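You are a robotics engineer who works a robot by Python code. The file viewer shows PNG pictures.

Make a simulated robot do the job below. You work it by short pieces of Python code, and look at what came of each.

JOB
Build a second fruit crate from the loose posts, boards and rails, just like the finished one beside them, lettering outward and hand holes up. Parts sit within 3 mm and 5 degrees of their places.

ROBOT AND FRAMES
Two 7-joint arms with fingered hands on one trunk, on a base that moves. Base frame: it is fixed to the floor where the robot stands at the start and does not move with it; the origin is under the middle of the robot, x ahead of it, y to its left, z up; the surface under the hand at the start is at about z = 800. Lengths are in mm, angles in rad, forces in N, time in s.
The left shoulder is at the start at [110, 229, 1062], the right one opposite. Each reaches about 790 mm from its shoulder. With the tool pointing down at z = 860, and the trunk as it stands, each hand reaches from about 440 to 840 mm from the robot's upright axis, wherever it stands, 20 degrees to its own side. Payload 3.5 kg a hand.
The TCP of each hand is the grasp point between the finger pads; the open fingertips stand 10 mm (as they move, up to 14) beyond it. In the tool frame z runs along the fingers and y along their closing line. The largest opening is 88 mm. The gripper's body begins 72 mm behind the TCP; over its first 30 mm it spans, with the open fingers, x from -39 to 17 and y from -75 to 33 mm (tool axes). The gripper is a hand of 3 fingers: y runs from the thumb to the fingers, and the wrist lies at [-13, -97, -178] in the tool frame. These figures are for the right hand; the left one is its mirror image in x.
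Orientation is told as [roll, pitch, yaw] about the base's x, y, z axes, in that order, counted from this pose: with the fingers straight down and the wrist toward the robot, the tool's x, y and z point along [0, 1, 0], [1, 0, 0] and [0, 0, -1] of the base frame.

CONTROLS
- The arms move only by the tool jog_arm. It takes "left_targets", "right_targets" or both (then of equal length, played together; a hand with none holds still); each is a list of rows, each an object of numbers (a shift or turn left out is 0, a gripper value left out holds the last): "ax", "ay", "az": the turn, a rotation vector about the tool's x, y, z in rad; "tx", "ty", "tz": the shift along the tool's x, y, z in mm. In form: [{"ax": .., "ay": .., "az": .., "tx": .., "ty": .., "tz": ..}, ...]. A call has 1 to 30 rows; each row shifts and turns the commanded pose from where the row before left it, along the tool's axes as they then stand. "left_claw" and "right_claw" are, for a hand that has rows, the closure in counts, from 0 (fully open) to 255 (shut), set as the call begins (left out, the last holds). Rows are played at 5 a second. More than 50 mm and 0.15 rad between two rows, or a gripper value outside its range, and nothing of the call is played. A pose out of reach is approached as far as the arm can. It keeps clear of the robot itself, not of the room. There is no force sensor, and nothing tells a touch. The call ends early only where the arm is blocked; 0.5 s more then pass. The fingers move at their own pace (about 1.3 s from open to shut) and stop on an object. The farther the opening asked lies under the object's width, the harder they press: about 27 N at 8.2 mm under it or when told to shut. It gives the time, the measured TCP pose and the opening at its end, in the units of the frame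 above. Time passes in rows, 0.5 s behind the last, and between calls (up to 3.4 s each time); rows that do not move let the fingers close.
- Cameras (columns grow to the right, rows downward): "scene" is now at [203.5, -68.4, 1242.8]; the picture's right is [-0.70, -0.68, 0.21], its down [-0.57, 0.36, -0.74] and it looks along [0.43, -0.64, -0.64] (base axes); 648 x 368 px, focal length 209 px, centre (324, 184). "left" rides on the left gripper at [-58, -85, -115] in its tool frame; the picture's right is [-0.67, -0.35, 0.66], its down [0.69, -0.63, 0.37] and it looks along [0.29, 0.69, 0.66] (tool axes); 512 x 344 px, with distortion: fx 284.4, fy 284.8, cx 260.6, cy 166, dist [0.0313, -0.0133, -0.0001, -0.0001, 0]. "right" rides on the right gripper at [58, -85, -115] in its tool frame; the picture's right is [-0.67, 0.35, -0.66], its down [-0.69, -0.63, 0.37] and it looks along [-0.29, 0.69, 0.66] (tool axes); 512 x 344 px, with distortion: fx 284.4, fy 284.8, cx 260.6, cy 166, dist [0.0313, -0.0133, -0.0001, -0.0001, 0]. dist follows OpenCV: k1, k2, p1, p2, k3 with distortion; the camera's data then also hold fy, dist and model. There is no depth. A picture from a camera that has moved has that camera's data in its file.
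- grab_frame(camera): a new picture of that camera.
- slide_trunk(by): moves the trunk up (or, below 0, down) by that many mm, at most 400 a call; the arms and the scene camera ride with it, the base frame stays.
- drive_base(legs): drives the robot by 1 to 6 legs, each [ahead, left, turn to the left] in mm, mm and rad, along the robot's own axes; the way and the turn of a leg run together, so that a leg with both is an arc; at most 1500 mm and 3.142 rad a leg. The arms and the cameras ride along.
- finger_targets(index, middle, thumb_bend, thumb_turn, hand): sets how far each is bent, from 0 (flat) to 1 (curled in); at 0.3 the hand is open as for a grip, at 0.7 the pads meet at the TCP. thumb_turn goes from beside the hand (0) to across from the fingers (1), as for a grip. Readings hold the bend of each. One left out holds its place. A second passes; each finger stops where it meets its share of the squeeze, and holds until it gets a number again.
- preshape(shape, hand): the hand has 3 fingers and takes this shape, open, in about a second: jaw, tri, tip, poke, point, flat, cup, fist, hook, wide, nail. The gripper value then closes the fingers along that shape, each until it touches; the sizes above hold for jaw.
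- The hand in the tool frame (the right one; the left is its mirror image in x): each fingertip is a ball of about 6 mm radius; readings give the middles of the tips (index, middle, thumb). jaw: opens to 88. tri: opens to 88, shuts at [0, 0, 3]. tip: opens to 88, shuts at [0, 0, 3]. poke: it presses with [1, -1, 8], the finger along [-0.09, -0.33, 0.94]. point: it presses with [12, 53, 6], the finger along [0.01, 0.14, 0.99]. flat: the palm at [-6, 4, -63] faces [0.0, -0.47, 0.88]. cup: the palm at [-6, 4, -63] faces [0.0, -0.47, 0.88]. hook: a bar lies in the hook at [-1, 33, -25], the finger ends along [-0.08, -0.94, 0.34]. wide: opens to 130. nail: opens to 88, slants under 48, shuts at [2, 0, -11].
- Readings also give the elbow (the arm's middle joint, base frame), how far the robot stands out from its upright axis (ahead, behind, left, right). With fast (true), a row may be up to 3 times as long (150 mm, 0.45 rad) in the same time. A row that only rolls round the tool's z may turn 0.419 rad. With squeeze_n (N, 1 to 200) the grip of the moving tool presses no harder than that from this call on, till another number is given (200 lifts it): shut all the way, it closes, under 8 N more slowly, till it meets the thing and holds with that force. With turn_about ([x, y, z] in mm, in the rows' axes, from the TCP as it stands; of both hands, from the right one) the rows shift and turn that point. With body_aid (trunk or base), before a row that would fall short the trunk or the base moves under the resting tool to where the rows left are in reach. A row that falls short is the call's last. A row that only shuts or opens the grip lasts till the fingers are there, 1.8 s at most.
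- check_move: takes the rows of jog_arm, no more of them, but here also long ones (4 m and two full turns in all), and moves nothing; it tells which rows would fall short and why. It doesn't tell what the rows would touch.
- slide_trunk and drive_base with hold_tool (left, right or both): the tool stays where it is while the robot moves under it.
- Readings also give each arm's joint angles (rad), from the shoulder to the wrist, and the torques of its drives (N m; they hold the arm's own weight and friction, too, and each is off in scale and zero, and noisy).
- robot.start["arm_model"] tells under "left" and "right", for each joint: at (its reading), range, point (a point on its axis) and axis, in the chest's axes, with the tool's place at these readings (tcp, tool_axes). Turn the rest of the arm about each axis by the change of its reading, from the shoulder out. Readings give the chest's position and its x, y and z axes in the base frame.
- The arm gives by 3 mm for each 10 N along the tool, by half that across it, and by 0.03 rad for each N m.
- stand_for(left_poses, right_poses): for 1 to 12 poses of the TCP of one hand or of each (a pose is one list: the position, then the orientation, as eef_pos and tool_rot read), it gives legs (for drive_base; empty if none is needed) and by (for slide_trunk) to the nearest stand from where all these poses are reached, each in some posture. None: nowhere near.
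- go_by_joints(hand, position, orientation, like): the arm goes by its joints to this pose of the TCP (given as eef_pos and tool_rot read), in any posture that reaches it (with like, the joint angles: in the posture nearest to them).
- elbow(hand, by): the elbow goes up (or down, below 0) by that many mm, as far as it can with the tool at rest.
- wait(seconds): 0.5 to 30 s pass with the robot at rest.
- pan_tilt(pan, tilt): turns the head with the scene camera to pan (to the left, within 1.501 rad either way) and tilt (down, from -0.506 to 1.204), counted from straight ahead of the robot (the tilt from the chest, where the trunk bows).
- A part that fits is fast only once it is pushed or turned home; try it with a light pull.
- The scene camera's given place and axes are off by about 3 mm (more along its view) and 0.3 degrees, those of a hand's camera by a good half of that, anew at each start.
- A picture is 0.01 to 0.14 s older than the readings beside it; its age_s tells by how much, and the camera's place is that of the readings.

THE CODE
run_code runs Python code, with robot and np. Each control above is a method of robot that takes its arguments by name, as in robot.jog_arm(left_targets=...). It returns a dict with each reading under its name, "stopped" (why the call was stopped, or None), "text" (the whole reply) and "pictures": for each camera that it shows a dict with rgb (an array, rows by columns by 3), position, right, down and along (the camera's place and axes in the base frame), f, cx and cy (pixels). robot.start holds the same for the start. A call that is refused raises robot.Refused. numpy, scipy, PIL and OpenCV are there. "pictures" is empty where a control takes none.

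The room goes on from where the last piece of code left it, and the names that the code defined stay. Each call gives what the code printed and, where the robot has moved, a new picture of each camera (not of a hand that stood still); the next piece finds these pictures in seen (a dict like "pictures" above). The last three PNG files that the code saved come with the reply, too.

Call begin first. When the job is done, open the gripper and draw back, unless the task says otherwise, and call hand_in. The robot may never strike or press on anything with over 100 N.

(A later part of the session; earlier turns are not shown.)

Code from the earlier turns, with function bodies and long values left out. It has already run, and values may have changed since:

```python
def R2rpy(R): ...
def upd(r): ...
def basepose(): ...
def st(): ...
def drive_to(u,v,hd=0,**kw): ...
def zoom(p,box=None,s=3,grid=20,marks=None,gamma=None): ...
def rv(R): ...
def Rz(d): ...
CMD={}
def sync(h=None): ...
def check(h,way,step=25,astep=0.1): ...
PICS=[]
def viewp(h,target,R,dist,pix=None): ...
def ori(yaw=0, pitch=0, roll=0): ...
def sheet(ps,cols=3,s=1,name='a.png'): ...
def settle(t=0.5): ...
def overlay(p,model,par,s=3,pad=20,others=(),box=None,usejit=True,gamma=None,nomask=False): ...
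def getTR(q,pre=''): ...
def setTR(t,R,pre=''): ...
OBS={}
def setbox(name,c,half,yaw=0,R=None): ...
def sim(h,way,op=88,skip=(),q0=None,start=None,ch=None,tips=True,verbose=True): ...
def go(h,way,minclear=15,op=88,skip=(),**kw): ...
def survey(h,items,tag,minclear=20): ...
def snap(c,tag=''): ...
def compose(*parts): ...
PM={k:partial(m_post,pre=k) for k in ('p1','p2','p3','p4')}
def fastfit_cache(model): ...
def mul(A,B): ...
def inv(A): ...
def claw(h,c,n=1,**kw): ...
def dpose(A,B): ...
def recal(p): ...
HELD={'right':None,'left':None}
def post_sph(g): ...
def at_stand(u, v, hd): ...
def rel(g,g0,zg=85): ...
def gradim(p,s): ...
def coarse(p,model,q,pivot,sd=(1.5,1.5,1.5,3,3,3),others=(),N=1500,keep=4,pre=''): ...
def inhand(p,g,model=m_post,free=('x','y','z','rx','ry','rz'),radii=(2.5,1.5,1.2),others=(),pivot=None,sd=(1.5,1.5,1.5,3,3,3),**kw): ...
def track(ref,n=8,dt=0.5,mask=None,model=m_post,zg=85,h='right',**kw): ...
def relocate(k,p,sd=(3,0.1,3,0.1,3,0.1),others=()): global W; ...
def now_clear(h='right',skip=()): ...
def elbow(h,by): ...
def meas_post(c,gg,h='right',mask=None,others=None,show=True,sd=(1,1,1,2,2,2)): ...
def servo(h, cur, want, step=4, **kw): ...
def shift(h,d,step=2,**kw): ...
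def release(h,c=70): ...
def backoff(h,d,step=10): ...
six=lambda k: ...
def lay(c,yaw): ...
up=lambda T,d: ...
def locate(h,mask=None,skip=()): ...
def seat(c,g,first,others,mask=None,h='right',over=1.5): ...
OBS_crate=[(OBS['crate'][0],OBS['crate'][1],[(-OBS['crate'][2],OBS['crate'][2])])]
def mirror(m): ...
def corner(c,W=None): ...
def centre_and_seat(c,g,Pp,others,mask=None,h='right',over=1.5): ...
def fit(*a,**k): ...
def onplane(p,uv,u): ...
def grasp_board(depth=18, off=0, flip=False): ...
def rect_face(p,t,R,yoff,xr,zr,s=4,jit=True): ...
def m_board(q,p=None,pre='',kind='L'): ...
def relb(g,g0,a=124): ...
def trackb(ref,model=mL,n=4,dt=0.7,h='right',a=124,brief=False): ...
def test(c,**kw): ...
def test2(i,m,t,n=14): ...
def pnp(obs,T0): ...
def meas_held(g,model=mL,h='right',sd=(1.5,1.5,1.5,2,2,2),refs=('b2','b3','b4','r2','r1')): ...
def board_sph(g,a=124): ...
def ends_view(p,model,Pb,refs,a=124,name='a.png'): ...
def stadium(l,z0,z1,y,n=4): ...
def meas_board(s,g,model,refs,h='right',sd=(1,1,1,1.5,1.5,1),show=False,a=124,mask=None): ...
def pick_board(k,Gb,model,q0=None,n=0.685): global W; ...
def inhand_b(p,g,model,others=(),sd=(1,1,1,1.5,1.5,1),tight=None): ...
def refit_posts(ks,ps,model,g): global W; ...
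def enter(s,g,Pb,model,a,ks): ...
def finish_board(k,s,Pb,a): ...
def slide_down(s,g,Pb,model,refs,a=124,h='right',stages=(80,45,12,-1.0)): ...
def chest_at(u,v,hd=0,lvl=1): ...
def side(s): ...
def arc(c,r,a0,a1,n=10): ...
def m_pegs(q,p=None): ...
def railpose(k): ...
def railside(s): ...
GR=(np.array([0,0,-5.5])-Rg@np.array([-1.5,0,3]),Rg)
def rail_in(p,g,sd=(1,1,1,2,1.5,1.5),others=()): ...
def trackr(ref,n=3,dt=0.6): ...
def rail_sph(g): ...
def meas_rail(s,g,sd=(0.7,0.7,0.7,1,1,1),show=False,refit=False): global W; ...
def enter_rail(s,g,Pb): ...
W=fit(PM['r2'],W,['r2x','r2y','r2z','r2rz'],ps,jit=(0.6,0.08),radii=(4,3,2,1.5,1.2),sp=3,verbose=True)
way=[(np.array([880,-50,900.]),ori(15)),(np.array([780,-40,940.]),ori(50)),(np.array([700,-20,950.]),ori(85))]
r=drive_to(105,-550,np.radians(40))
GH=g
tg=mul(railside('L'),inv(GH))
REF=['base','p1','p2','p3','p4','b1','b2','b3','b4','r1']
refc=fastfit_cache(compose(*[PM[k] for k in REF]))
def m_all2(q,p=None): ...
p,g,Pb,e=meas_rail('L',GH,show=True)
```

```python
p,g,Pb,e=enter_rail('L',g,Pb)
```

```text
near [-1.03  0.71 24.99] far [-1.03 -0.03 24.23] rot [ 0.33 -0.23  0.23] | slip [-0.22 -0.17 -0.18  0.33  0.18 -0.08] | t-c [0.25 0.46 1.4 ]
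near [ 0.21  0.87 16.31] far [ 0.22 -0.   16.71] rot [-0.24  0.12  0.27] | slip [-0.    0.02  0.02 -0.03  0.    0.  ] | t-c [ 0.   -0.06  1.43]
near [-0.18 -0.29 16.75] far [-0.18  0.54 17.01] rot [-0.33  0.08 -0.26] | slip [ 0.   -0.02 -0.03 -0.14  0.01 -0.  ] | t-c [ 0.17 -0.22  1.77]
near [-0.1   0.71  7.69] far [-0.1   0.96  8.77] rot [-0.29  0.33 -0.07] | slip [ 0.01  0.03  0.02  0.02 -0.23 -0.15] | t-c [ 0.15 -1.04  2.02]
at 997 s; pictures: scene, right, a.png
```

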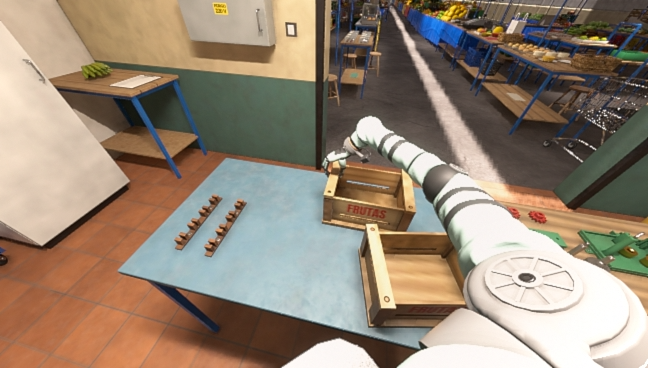

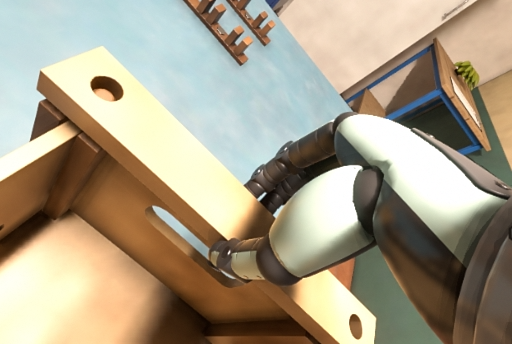

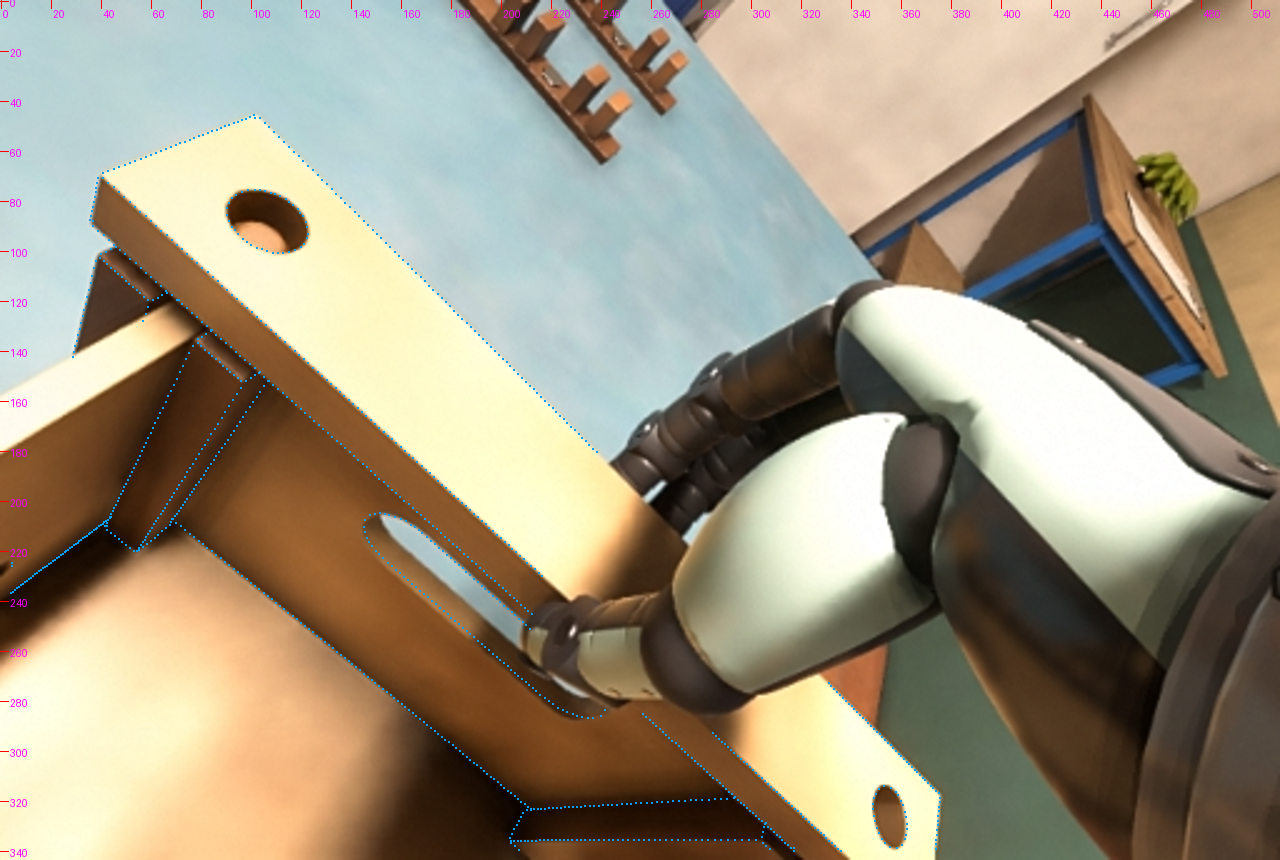

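```python
Sd=railside('L'); m=e.mean(0)
shift('right',Sd[1]@np.array([-0.6*m[0],-0.7*m[1],0])+[0,0,-4.5],step=1.2,quiet=True); settle(0.6)
p,g,Pb,e=meas_rail('L',g)
if e[:,2].max()<6:
    m=e.mean(0)
    shift('right',Sd[1]@np.array([-0.5*m[0],-0.5*m[1],0])+[0,0,-m[2]-1.5],step=1.0,quiet=True); settle(0.6)
    p,g,Pb,e=meas_rail('L',g,show=True)
```

```text
near [ 0.15 -0.08  3.28] far [0.15 0.78 3.66] rot [-0.28  0.12 -0.27] | slip [ 0.02  0.02  0.06 -0.    0.17  0.2 ] | t-c [ 0.03 -1.15  1.83]
near [ 0.59 -0.64 -0.07] far [ 0.59 -0.12  0.31] rot [-0.08  0.12 -0.16] | slip [ 0.03  0.08 -0.48  0.26  0.08 -0.11] | t-c [-0.46 -0.62  2.97]
at 1001 s; pictures: scene, right, a.png
```

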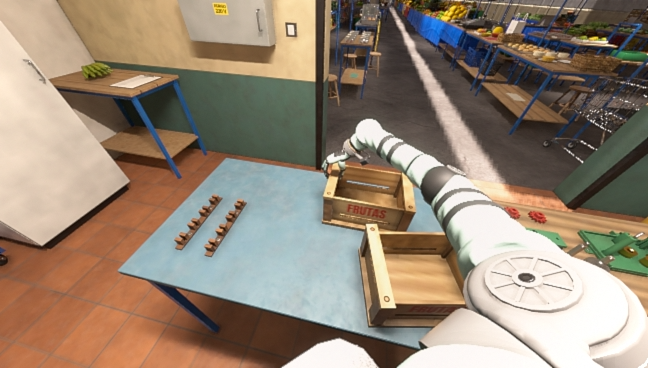

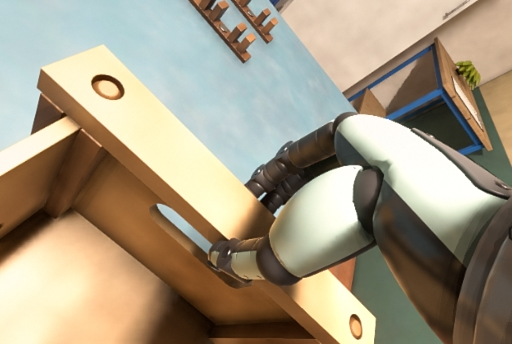

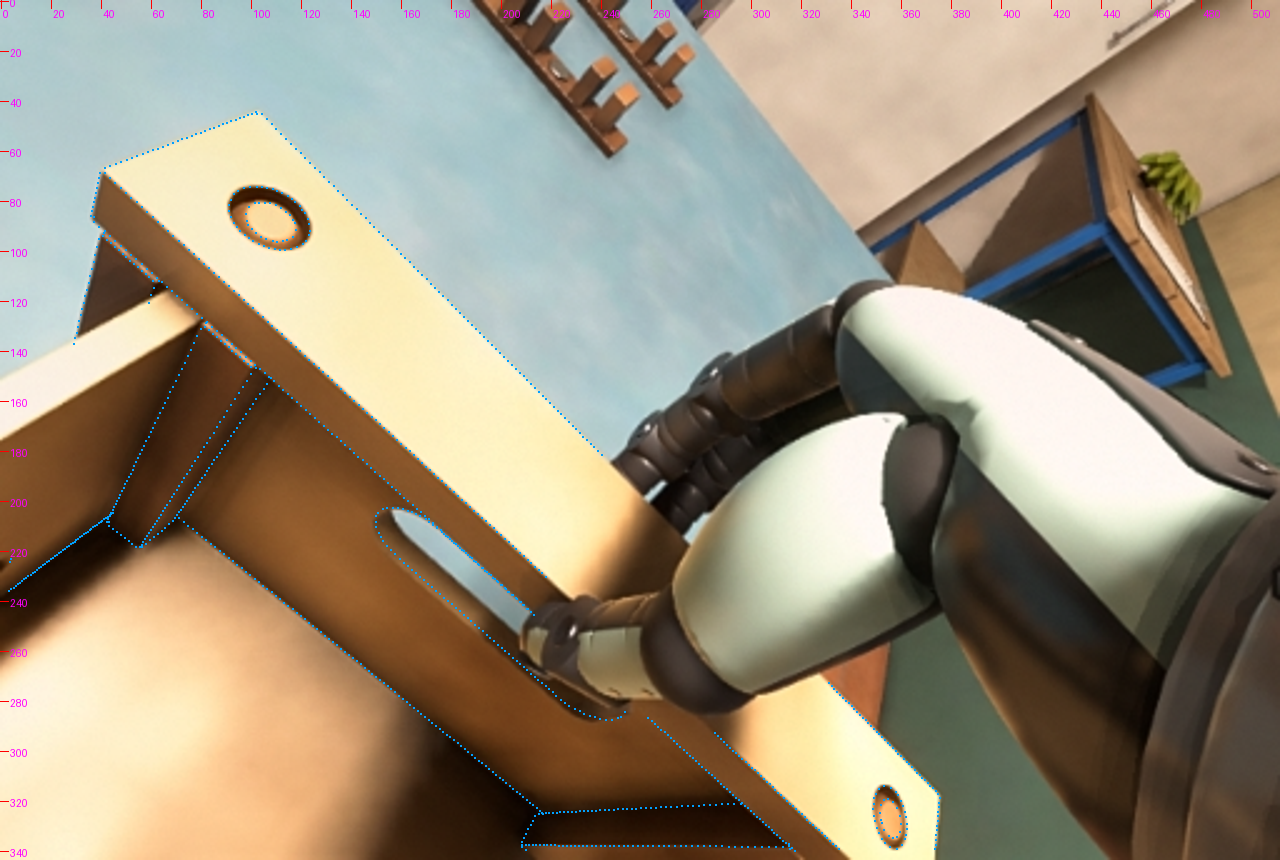

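```python
claw('right',115,n=3); HELD['right']=None
W.update(setTR(*Sd,'r2')); setbox('r2',Sd[0]-[0,0,6.6],(111,16,6.6),R=Sd[1])
go('right',up(CMD['right'],90),op=48,skip=('r2','b3'),step=10)
claw('right',0,n=3)
n0=len(PICS)
cc=np.array([795,-582,890.])
cands=[(cc,ori(90),420,(150,130)),(cc,ori(60),420,(150,130)),(cc,ori(30),420,(150,130)),(cc,ori(0),420,(150,130)),(cc,ori(-30),420,(150,130)),(cc,ori(130),420,(150,130)),(cc,ori(170),420,(150,130))]
for T_,R_,d_,px_ in cands:
    pp=viewp('right',T_,R_,d_,px_); print(pp,np.degrees(R2rpy(R_))[2],check('right',[(pp,R_)])[:150].replace('\n',' '))
```

```text
right at [ 793.19 -447.89 1039.1 ] err [ 0.48 -0.07  3.02] aerr [ 0.19 -0.24  0.15] open 49.2
[ 875.79 -744.84 1113.29] 89.99999999999999 right hand would fall short: row 1 (row 1: the arm is stretched; short by 41.0 mm and 0.0 rad; no clear posture reaches the last pose from here; it do
[ 783.55 -763.42 1113.29] 59.99999999999999 every row is in reach right fingertips at the last pose, as now bent (base frame): [[492.0, -960.0, 1112.0], [503.0, -970.0, 1111.0], [419.0, -1025.0,
[ 694.37 -733.39 1113.29] 29.999999999999996 every row is in reach right fingertips at the last pose, as now bent (base frame): [[432.0, -921.0, 1112.0], [436.0, -936.0, 1111.0], [336.0, -942.0, 
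[ 632.16 -662.79 1113.29] 0.0 every row is in reach right fingertips at the last pose, as now bent (base frame): [[399.0, -858.0, 1112.0], [395.0, -873.0, 1111.0], [306.0, -828.0, 
[ 613.58 -570.55 1113.29] -29.999999999999996 every row is in reach right fingertips at the last pose, as now bent (base frame): [[402.0, -787.0, 1112.0], [392.0, -798.0, 1111.0], [336.0, -714.0, 
[ 961.56 -654.81 1113.29] 130.0 right hand would fall short: row 1 (row 1: the arm is stretched; short by 198.0 mm and 0.471 rad; no clear posture reaches the last pose from here; it
[ 969.39 -530.71 1113.29] 170.0 right hand would fall short: row 1 (row 1: the arm is stretched; short by 173.0 mm and 1.1 rad; no clear posture reaches the last pose from here; it d
at 1007 s; pictures: scene, right
```

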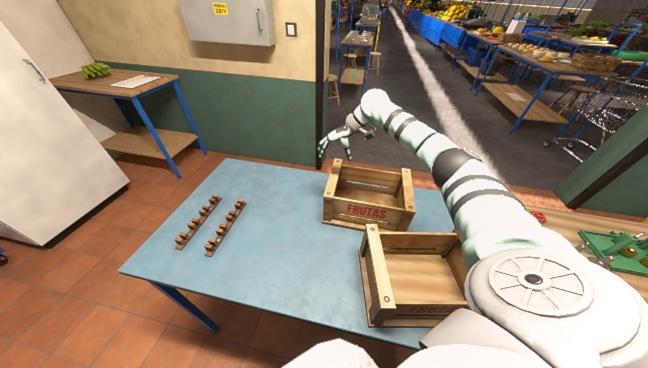

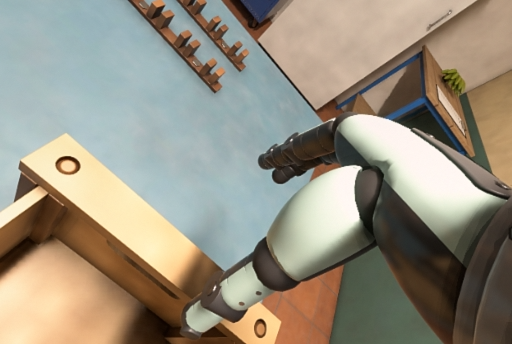

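```python
n0=len(PICS)
cf=np.array([523,-747,890.])
items=[(cc,ori(65),400,(150,130)),(cc,ori(30),400,(150,130)),(cc,ori(0),400,(150,130)),(cc,ori(-30),400,(150,130))]
survey('right',items,'final',minclear=40)
pn=PICS[n0:]; n1=len(PICS)
survey('right',[(cf,ori(10),400,(150,130)),(cf,ori(45),400,(150,130)),(cf,ori(80),400,(150,130))],'model',minclear=40)
pf=PICS[n1:]
sheet(pn,cols=2,s=1.4,name='a.png'); 
if pf: sheet(pf,cols=2,s=1.4,name='b.png')
```

```text
skip [ 388.11 -851.71 1097.19] right hand would fall short: row 1 (row 1: joint 4 at its end (1 is at the shoulder); short by 283.0 mm and 0.541 rad; the last pose is in reach with the trunk moved by -150.0 mm; with body_aid the robot looks for a place from which the rows are in reach)
right fingertips at the last pose, as now bent (base frame): [[105.0, -939.0, 1095.0], [104.0, -954.0, 1094.0], [8.0, -926.0, 1097.0]]
skip [ 472.56 -910.14 1097.19] right hand would fall short: row 1 (row 1: joint 4 at its end (1 is at the shoulder); short by 282.0 mm and 1.012 rad; another posture of the arm reaches the last pose; with body_aid the robot looks for a place from which the rows are in reach)
right fingertips at the last pose, as now bent (base frame): [[157.0, -996.0, 1095.0], [165.0, -1009.0, 1094.0], [69.0, -1040.0, 1097.0]]
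at 1023 s; pictures: scene, right, a.png, b.png
```

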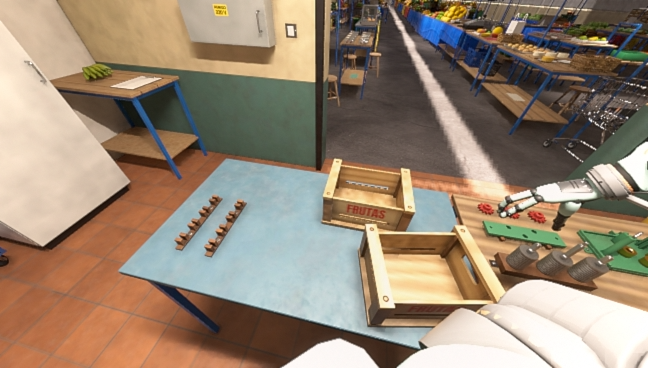

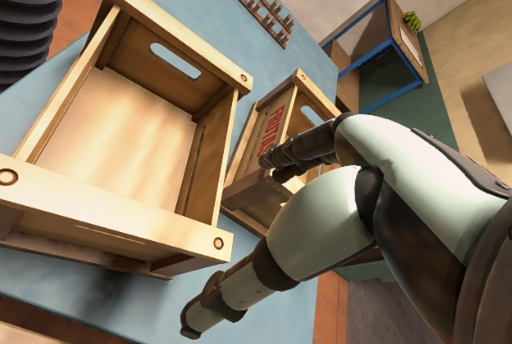

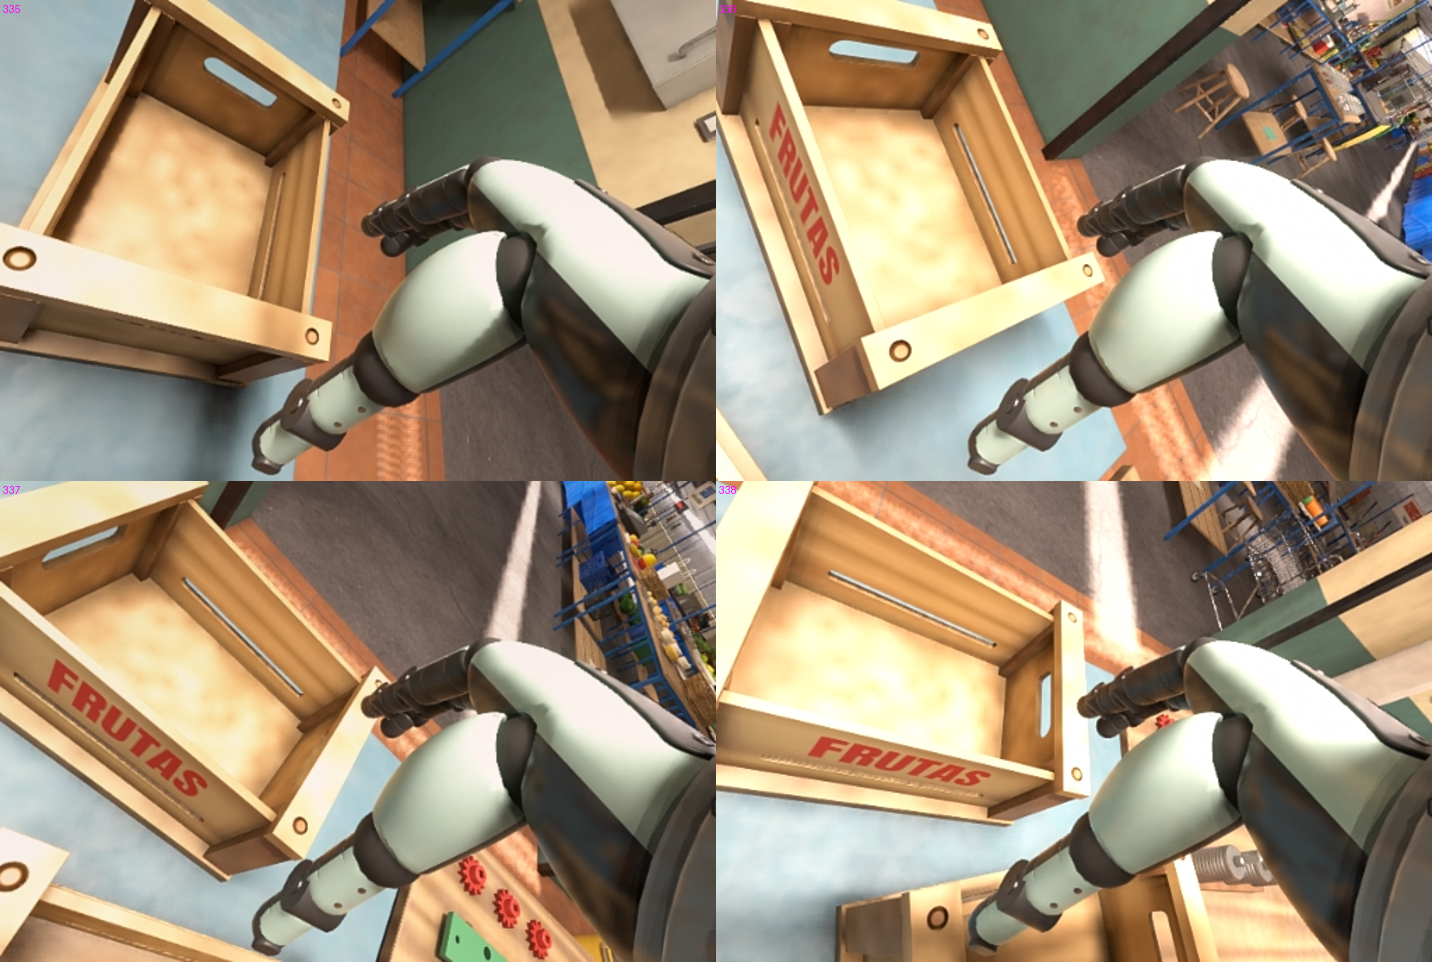

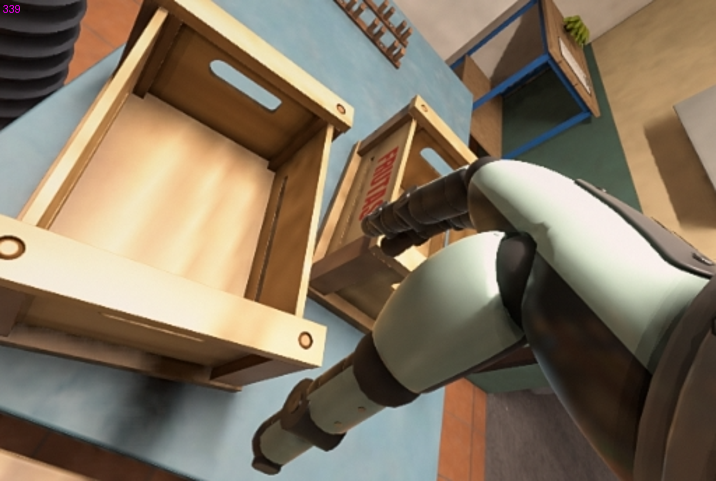

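```python
parts=['p1','p2','p3','p4','b1','b2','b3','b4','r1','r2']
REF=['base']+parts
full=fastfit_cache(compose(*[PM[k] for k in REF]))
fr=['x','y','z','yaw']+[k+s for k in parts for s in ('x','y','z','rx','ry','rz')]
pri={k:(2.0 if k[-2:] not in ('rx','ry','rz') else 1.5) for k in fr}
use=pn+pf
Wf=fit(full,W,fr,use,jit=(0.6,0.08),radii=(2.5,1.8,1.2),others=OBS_crate,sp=4,prior=pri,verbose=False)
B=(np.array([Wf['x'],Wf['y'],Wf['z']]),Rz(Wf['yaw'])); print('plate',B[0],Wf['yaw'])
nom={'p1':(-93,133,0),'p2':(93,-133,0),'p3':(93,133,0),'p4':(-93,-133,0),'b1':(93,0,W['bh']),'b2':(-93,0,W['bh']),'b3':(0,133,W['bh']),'b4':(0,-133,W['bh']),'r1':(0,-133,120+W['rt']),'r2':(0,133,120+W['rt'])}
for k in parts:
    t_,R_=mul(inv(B),getTR(Wf,k)); y_=np.degrees(np.arctan2(R_[1,0],R_[0,0])); y0=90*round(y_/90)
    print(k,'off',t_-nom[k],'yaw',y0,'ang',np.degrees(rv(R_@Rz(y0).T)))
sheet([overlay(p_,full,Wf,s=2,box=(0,0,340,344),others=OBS_crate) for p_ in pn],cols=2,name='a.png')
```

```text
plate [ 794.69 -582.29  817.12] -0.05016830767628894
p1 off [-0.27  0.25  0.04] yaw -90 ang [0.2  0.13 0.03]
p2 off [-0.24 -0.14  0.92] yaw 90 ang [ 0.   -0.21 -0.11]
p3 off [ 0.51 -0.04 -0.03] yaw 180 ang [ 0.25 -0.59 -1.87]
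p4 off [-0.28  0.04  0.6 ] yaw 0 ang [-0.07 -0.01  0.02]
b1 off [-0.38 -1.39 -0.97] yaw 90 ang [0.07 0.11 0.12]
b2 off [-0.58 -0.96 -1.44] yaw -90 ang [ 0.09  0.04 -0.24]
b3 off [ 0.04  0.73 -1.45] yaw -180 ang [-0.38  0.16  0.03]
b4 off [ 0.98 -0.56 -2.08] yaw 180 ang [ 0.4  -0.03 -0.44]
r1 off [-0.84  0.51  1.27] yaw 180 ang [-1.32  0.09 -0.14]
r2 off [-0.69  0.4   0.98] yaw 180 ang [ 0.97  0.07 -0.07]
at 1023 s; pictures: a.png
```

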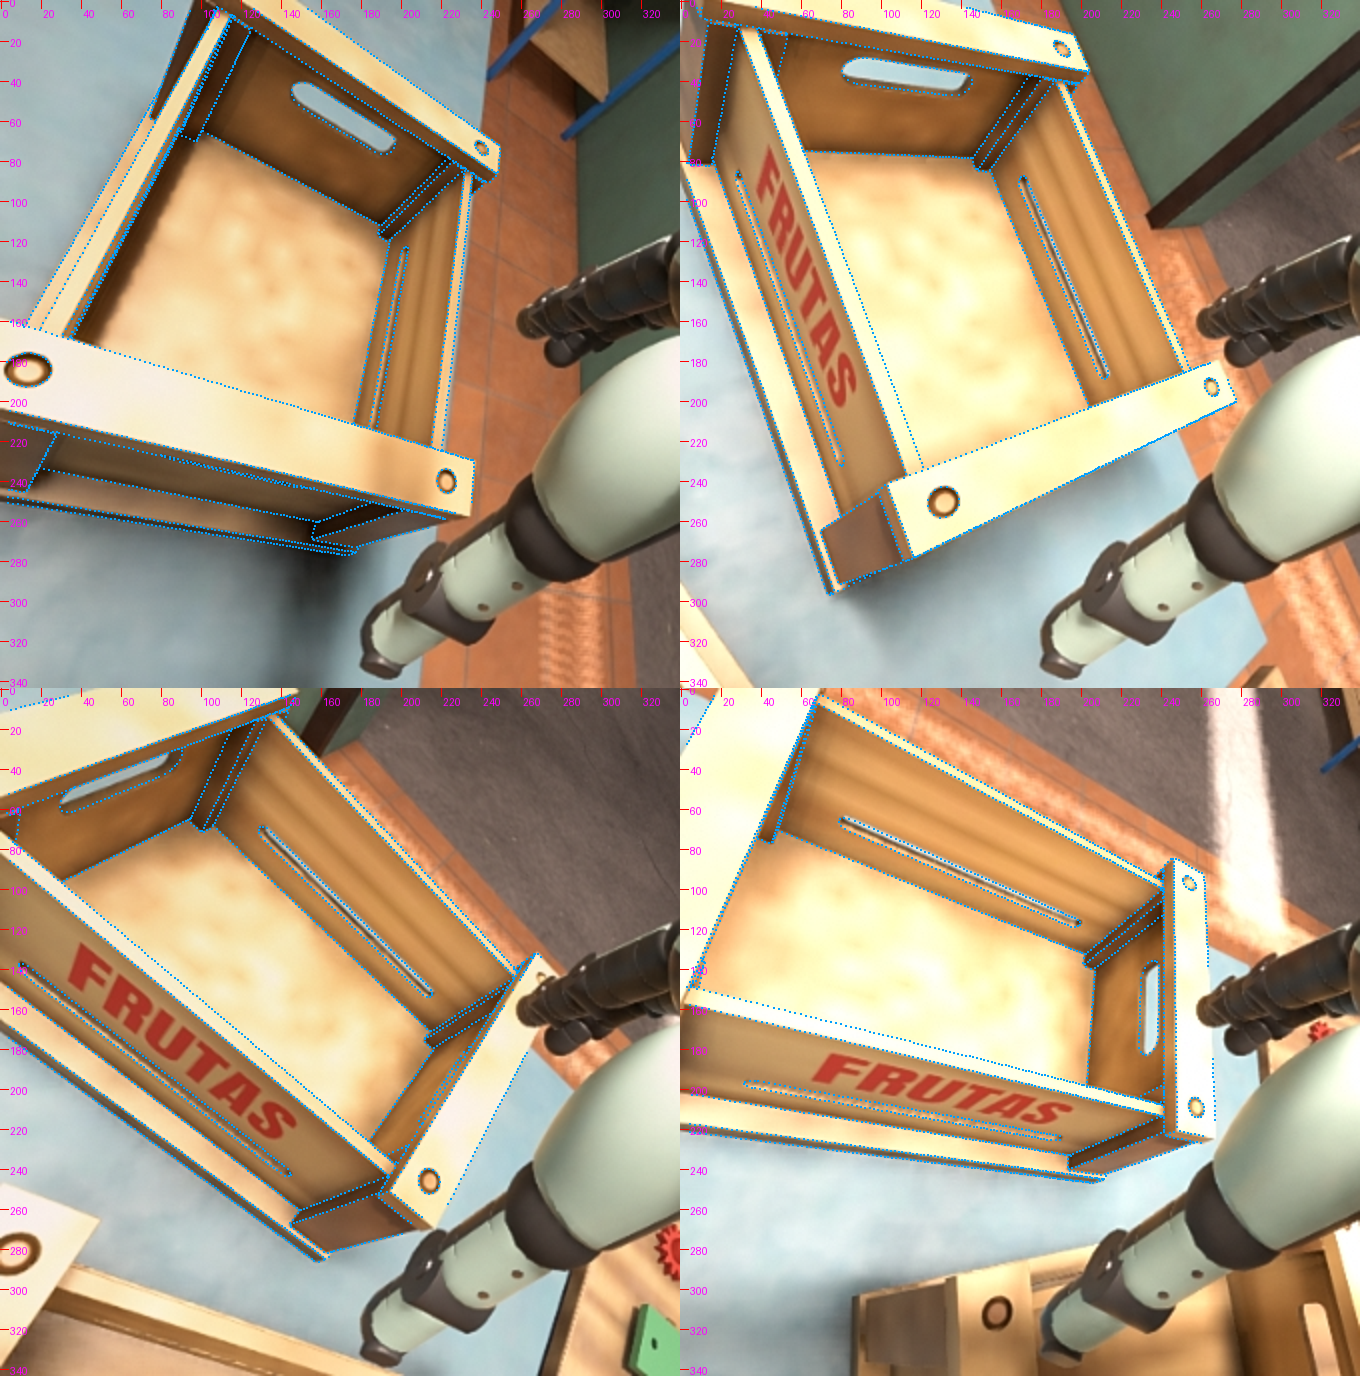

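```python
def crate_like(q,p=None):
    Bq=(np.array([q['cx'],q['cy'],q['cz']]),Rz(q['cyaw'])); w=dict(Wf,x=q['cx'],y=q['cy'],z=q['cz'],yaw=q['cyaw'])
    for k in parts:
        t_,R_=mul(inv(B),getTR(Wf,k)); y0=90*round(np.degrees(np.arctan2(R_[1,0],R_[0,0]))/90)
        w.update(setTR(*mul(Bq,(np.array(nom[k],float)+[0,0,q['d'+k[0]]],Rz(y0))),k))
    return compose(*[PM[k] for k in REF])(w,None)
cl=fastfit_cache(crate_like)
older=[p_ for p_ in PICS if p_.get('id') in (293,294,295,296,337,338,339)]
newsol=full(Wf)[1]
qf=fit(cl,dict(cx=523.,cy=-747.,cz=817.,cyaw=11.9,dp=0.,db=0.,dr=0.),['cx','cy','cz','cyaw','dp','db','dr'],older,jit=(0.6,0.08),radii=(3,2,1.5,1.2),others=newsol,sp=4,prior=dict(dp=2,db=2,dr=2),verbose=True)
qn=fit(cl,dict(cx=794.7,cy=-582.3,cz=817.,cyaw=0.,dp=0.,db=0.,dr=0.),['cx','cy','cz','cyaw','dp','db','dr'],use,jit=(0.6,0.08),radii=(3,2,1.5,1.2),others=OBS_crate,sp=4,prior=dict(dp=2,db=2,dr=2),verbose=True)
print('rail top: finished %.1f new %.1f'%(qf['cz']+120+W['rt']+qf['dr'],qn['cz']+120+W['rt']+qn['dr']))
print('board top: finished %.1f new %.1f'%(qf['cz']+W['bh']+qf['db'],qn['cz']+W['bh']+qn['db']))
overlay(pf[0],cl,qf,s=3,box=(0,0,300,320)).save('a.png'); st()
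```

```text
n 1789 med|r| 0.13 inl 0.96 cx=523.45(0.33) cy=-747.65(0.34) cz=817.08(0.50) cyaw=11.94(0.05) dp=0.75(0.57) db=-1.47(0.31) dr=1.30(0.32)
n 3860 med|r| 0.16 inl 0.94 cx=793.86(0.31) cy=-581.66(0.33) cz=818.71(0.42) cyaw=-0.16(0.04) dp=-2.20(0.39) db=-2.74(0.23) dr=-0.42(0.26)
rail top: finished 951.7 new 951.6
board top: finished 935.3 new 935.7
left [ 256.02  -62.82 1239.1 ] rpy [ 0.23 -0.46 20.14] open 65.0 q [ 1.19  1.6  -0.6   2.06  2.12 -1.57  0.97] elb [-107.36  -62.42 1318.5 ]
right [ 574.8  -910.59 1098.8 ] rpy [-0.17 -0.23 80.01] open 85.6 q [-0.83  0.96  1.26  1.8   2.7  -2.14 -0.33] elb [  304.38 -1015.89  1167.  ]
base (array([ 112.54, -554.93]), np.float64(0.7025191429188092)) out [492.0, 262.0, 580.0, 701.0] trunk [-314.0, 141.0] chest [  98.87 -562.   1240.4 ] t 1022.6
at 1023 s; pictures: a.png
```

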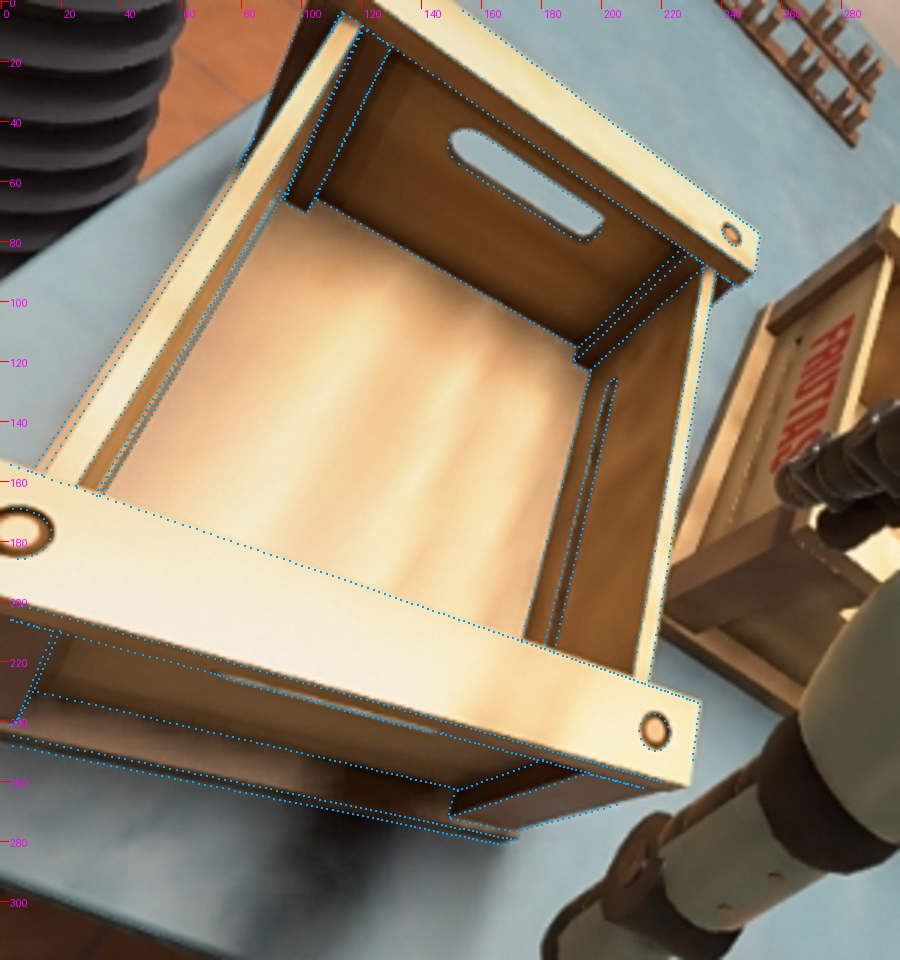

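```python
claw('left',0,n=2)
r=drive_to(-60,-520,basepose()[1]); print(r['stopped']); sync()
settle(2); st()
p=snap('scene','end'); zoom(p,(250,110,520,330),4,grid=0).save('a.png')
```

```text
None
left [  85.56  -25.32 1239.5 ] rpy [ 0.23 -0.46 20.03] open 81.8 q [ 1.19  1.6  -0.6   2.06  2.12 -1.57  0.96] elb [-281.25  -31.05 1316.9 ]
right [ 402.53 -876.46 1097.2 ] rpy [ 0.   -0.17 79.79] open 85.6 q [-0.83  0.96  1.26  1.8   2.7  -2.14 -0.33] elb [ 130.94 -984.03 1165.9 ]
base (array([ -60.16, -519.68]), np.float64(0.7005191429188092)) out [496.0, 258.0, 579.0, 700.0] trunk [-315.0, 139.0] chest [ -72.73 -528.79 1239.4 ] t 1032.6
at 1033 s; pictures: scene, right, left, a.png
```

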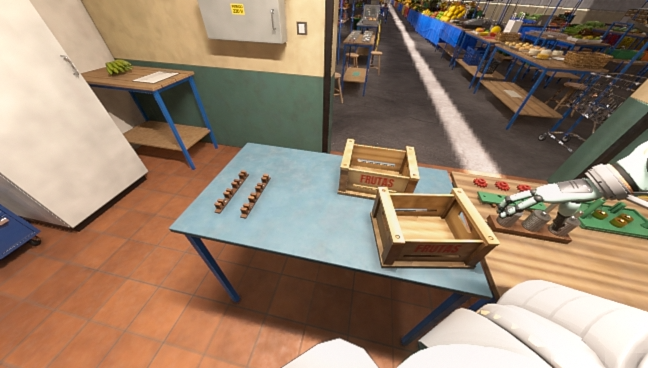

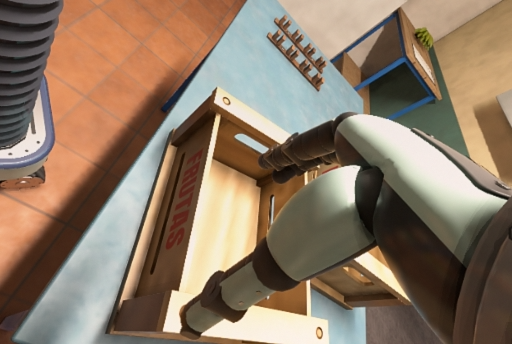

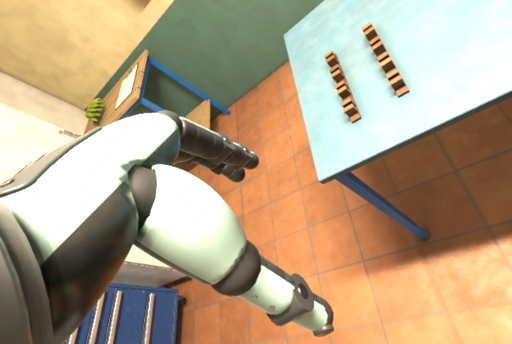

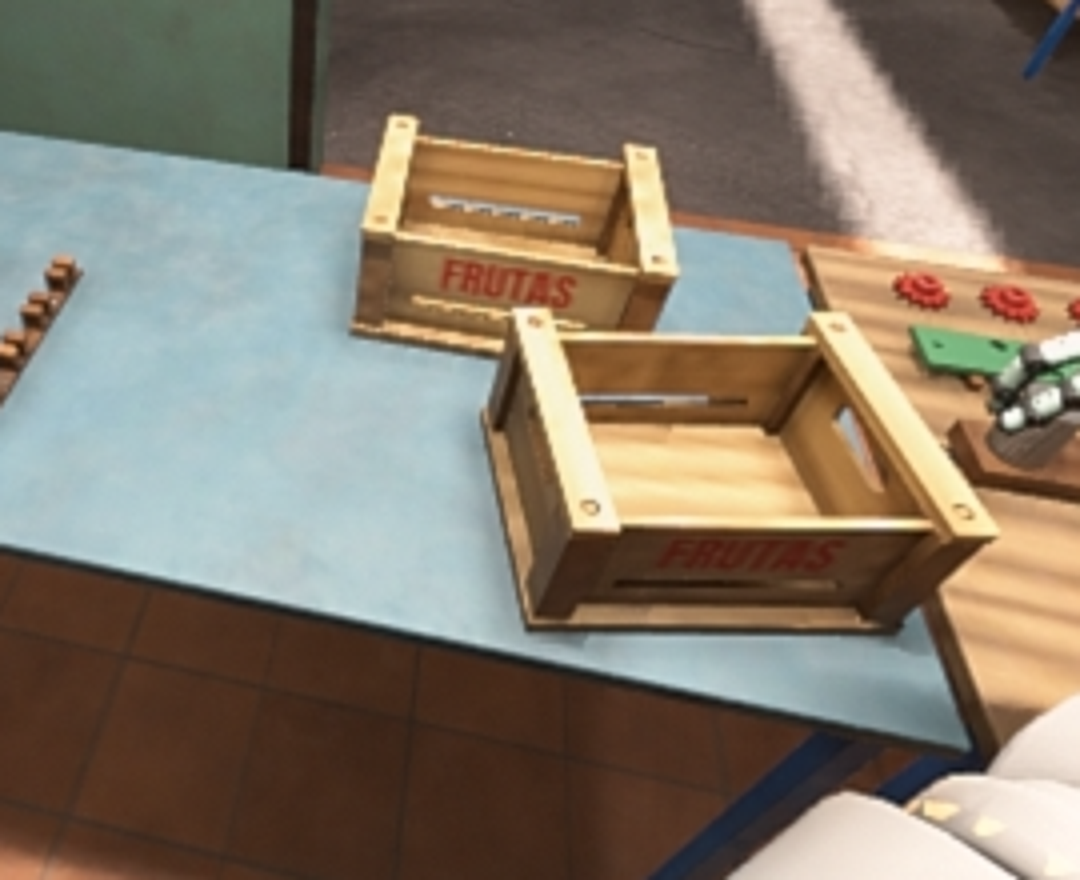

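Request:
hand_in()

```text
Handed in.
```

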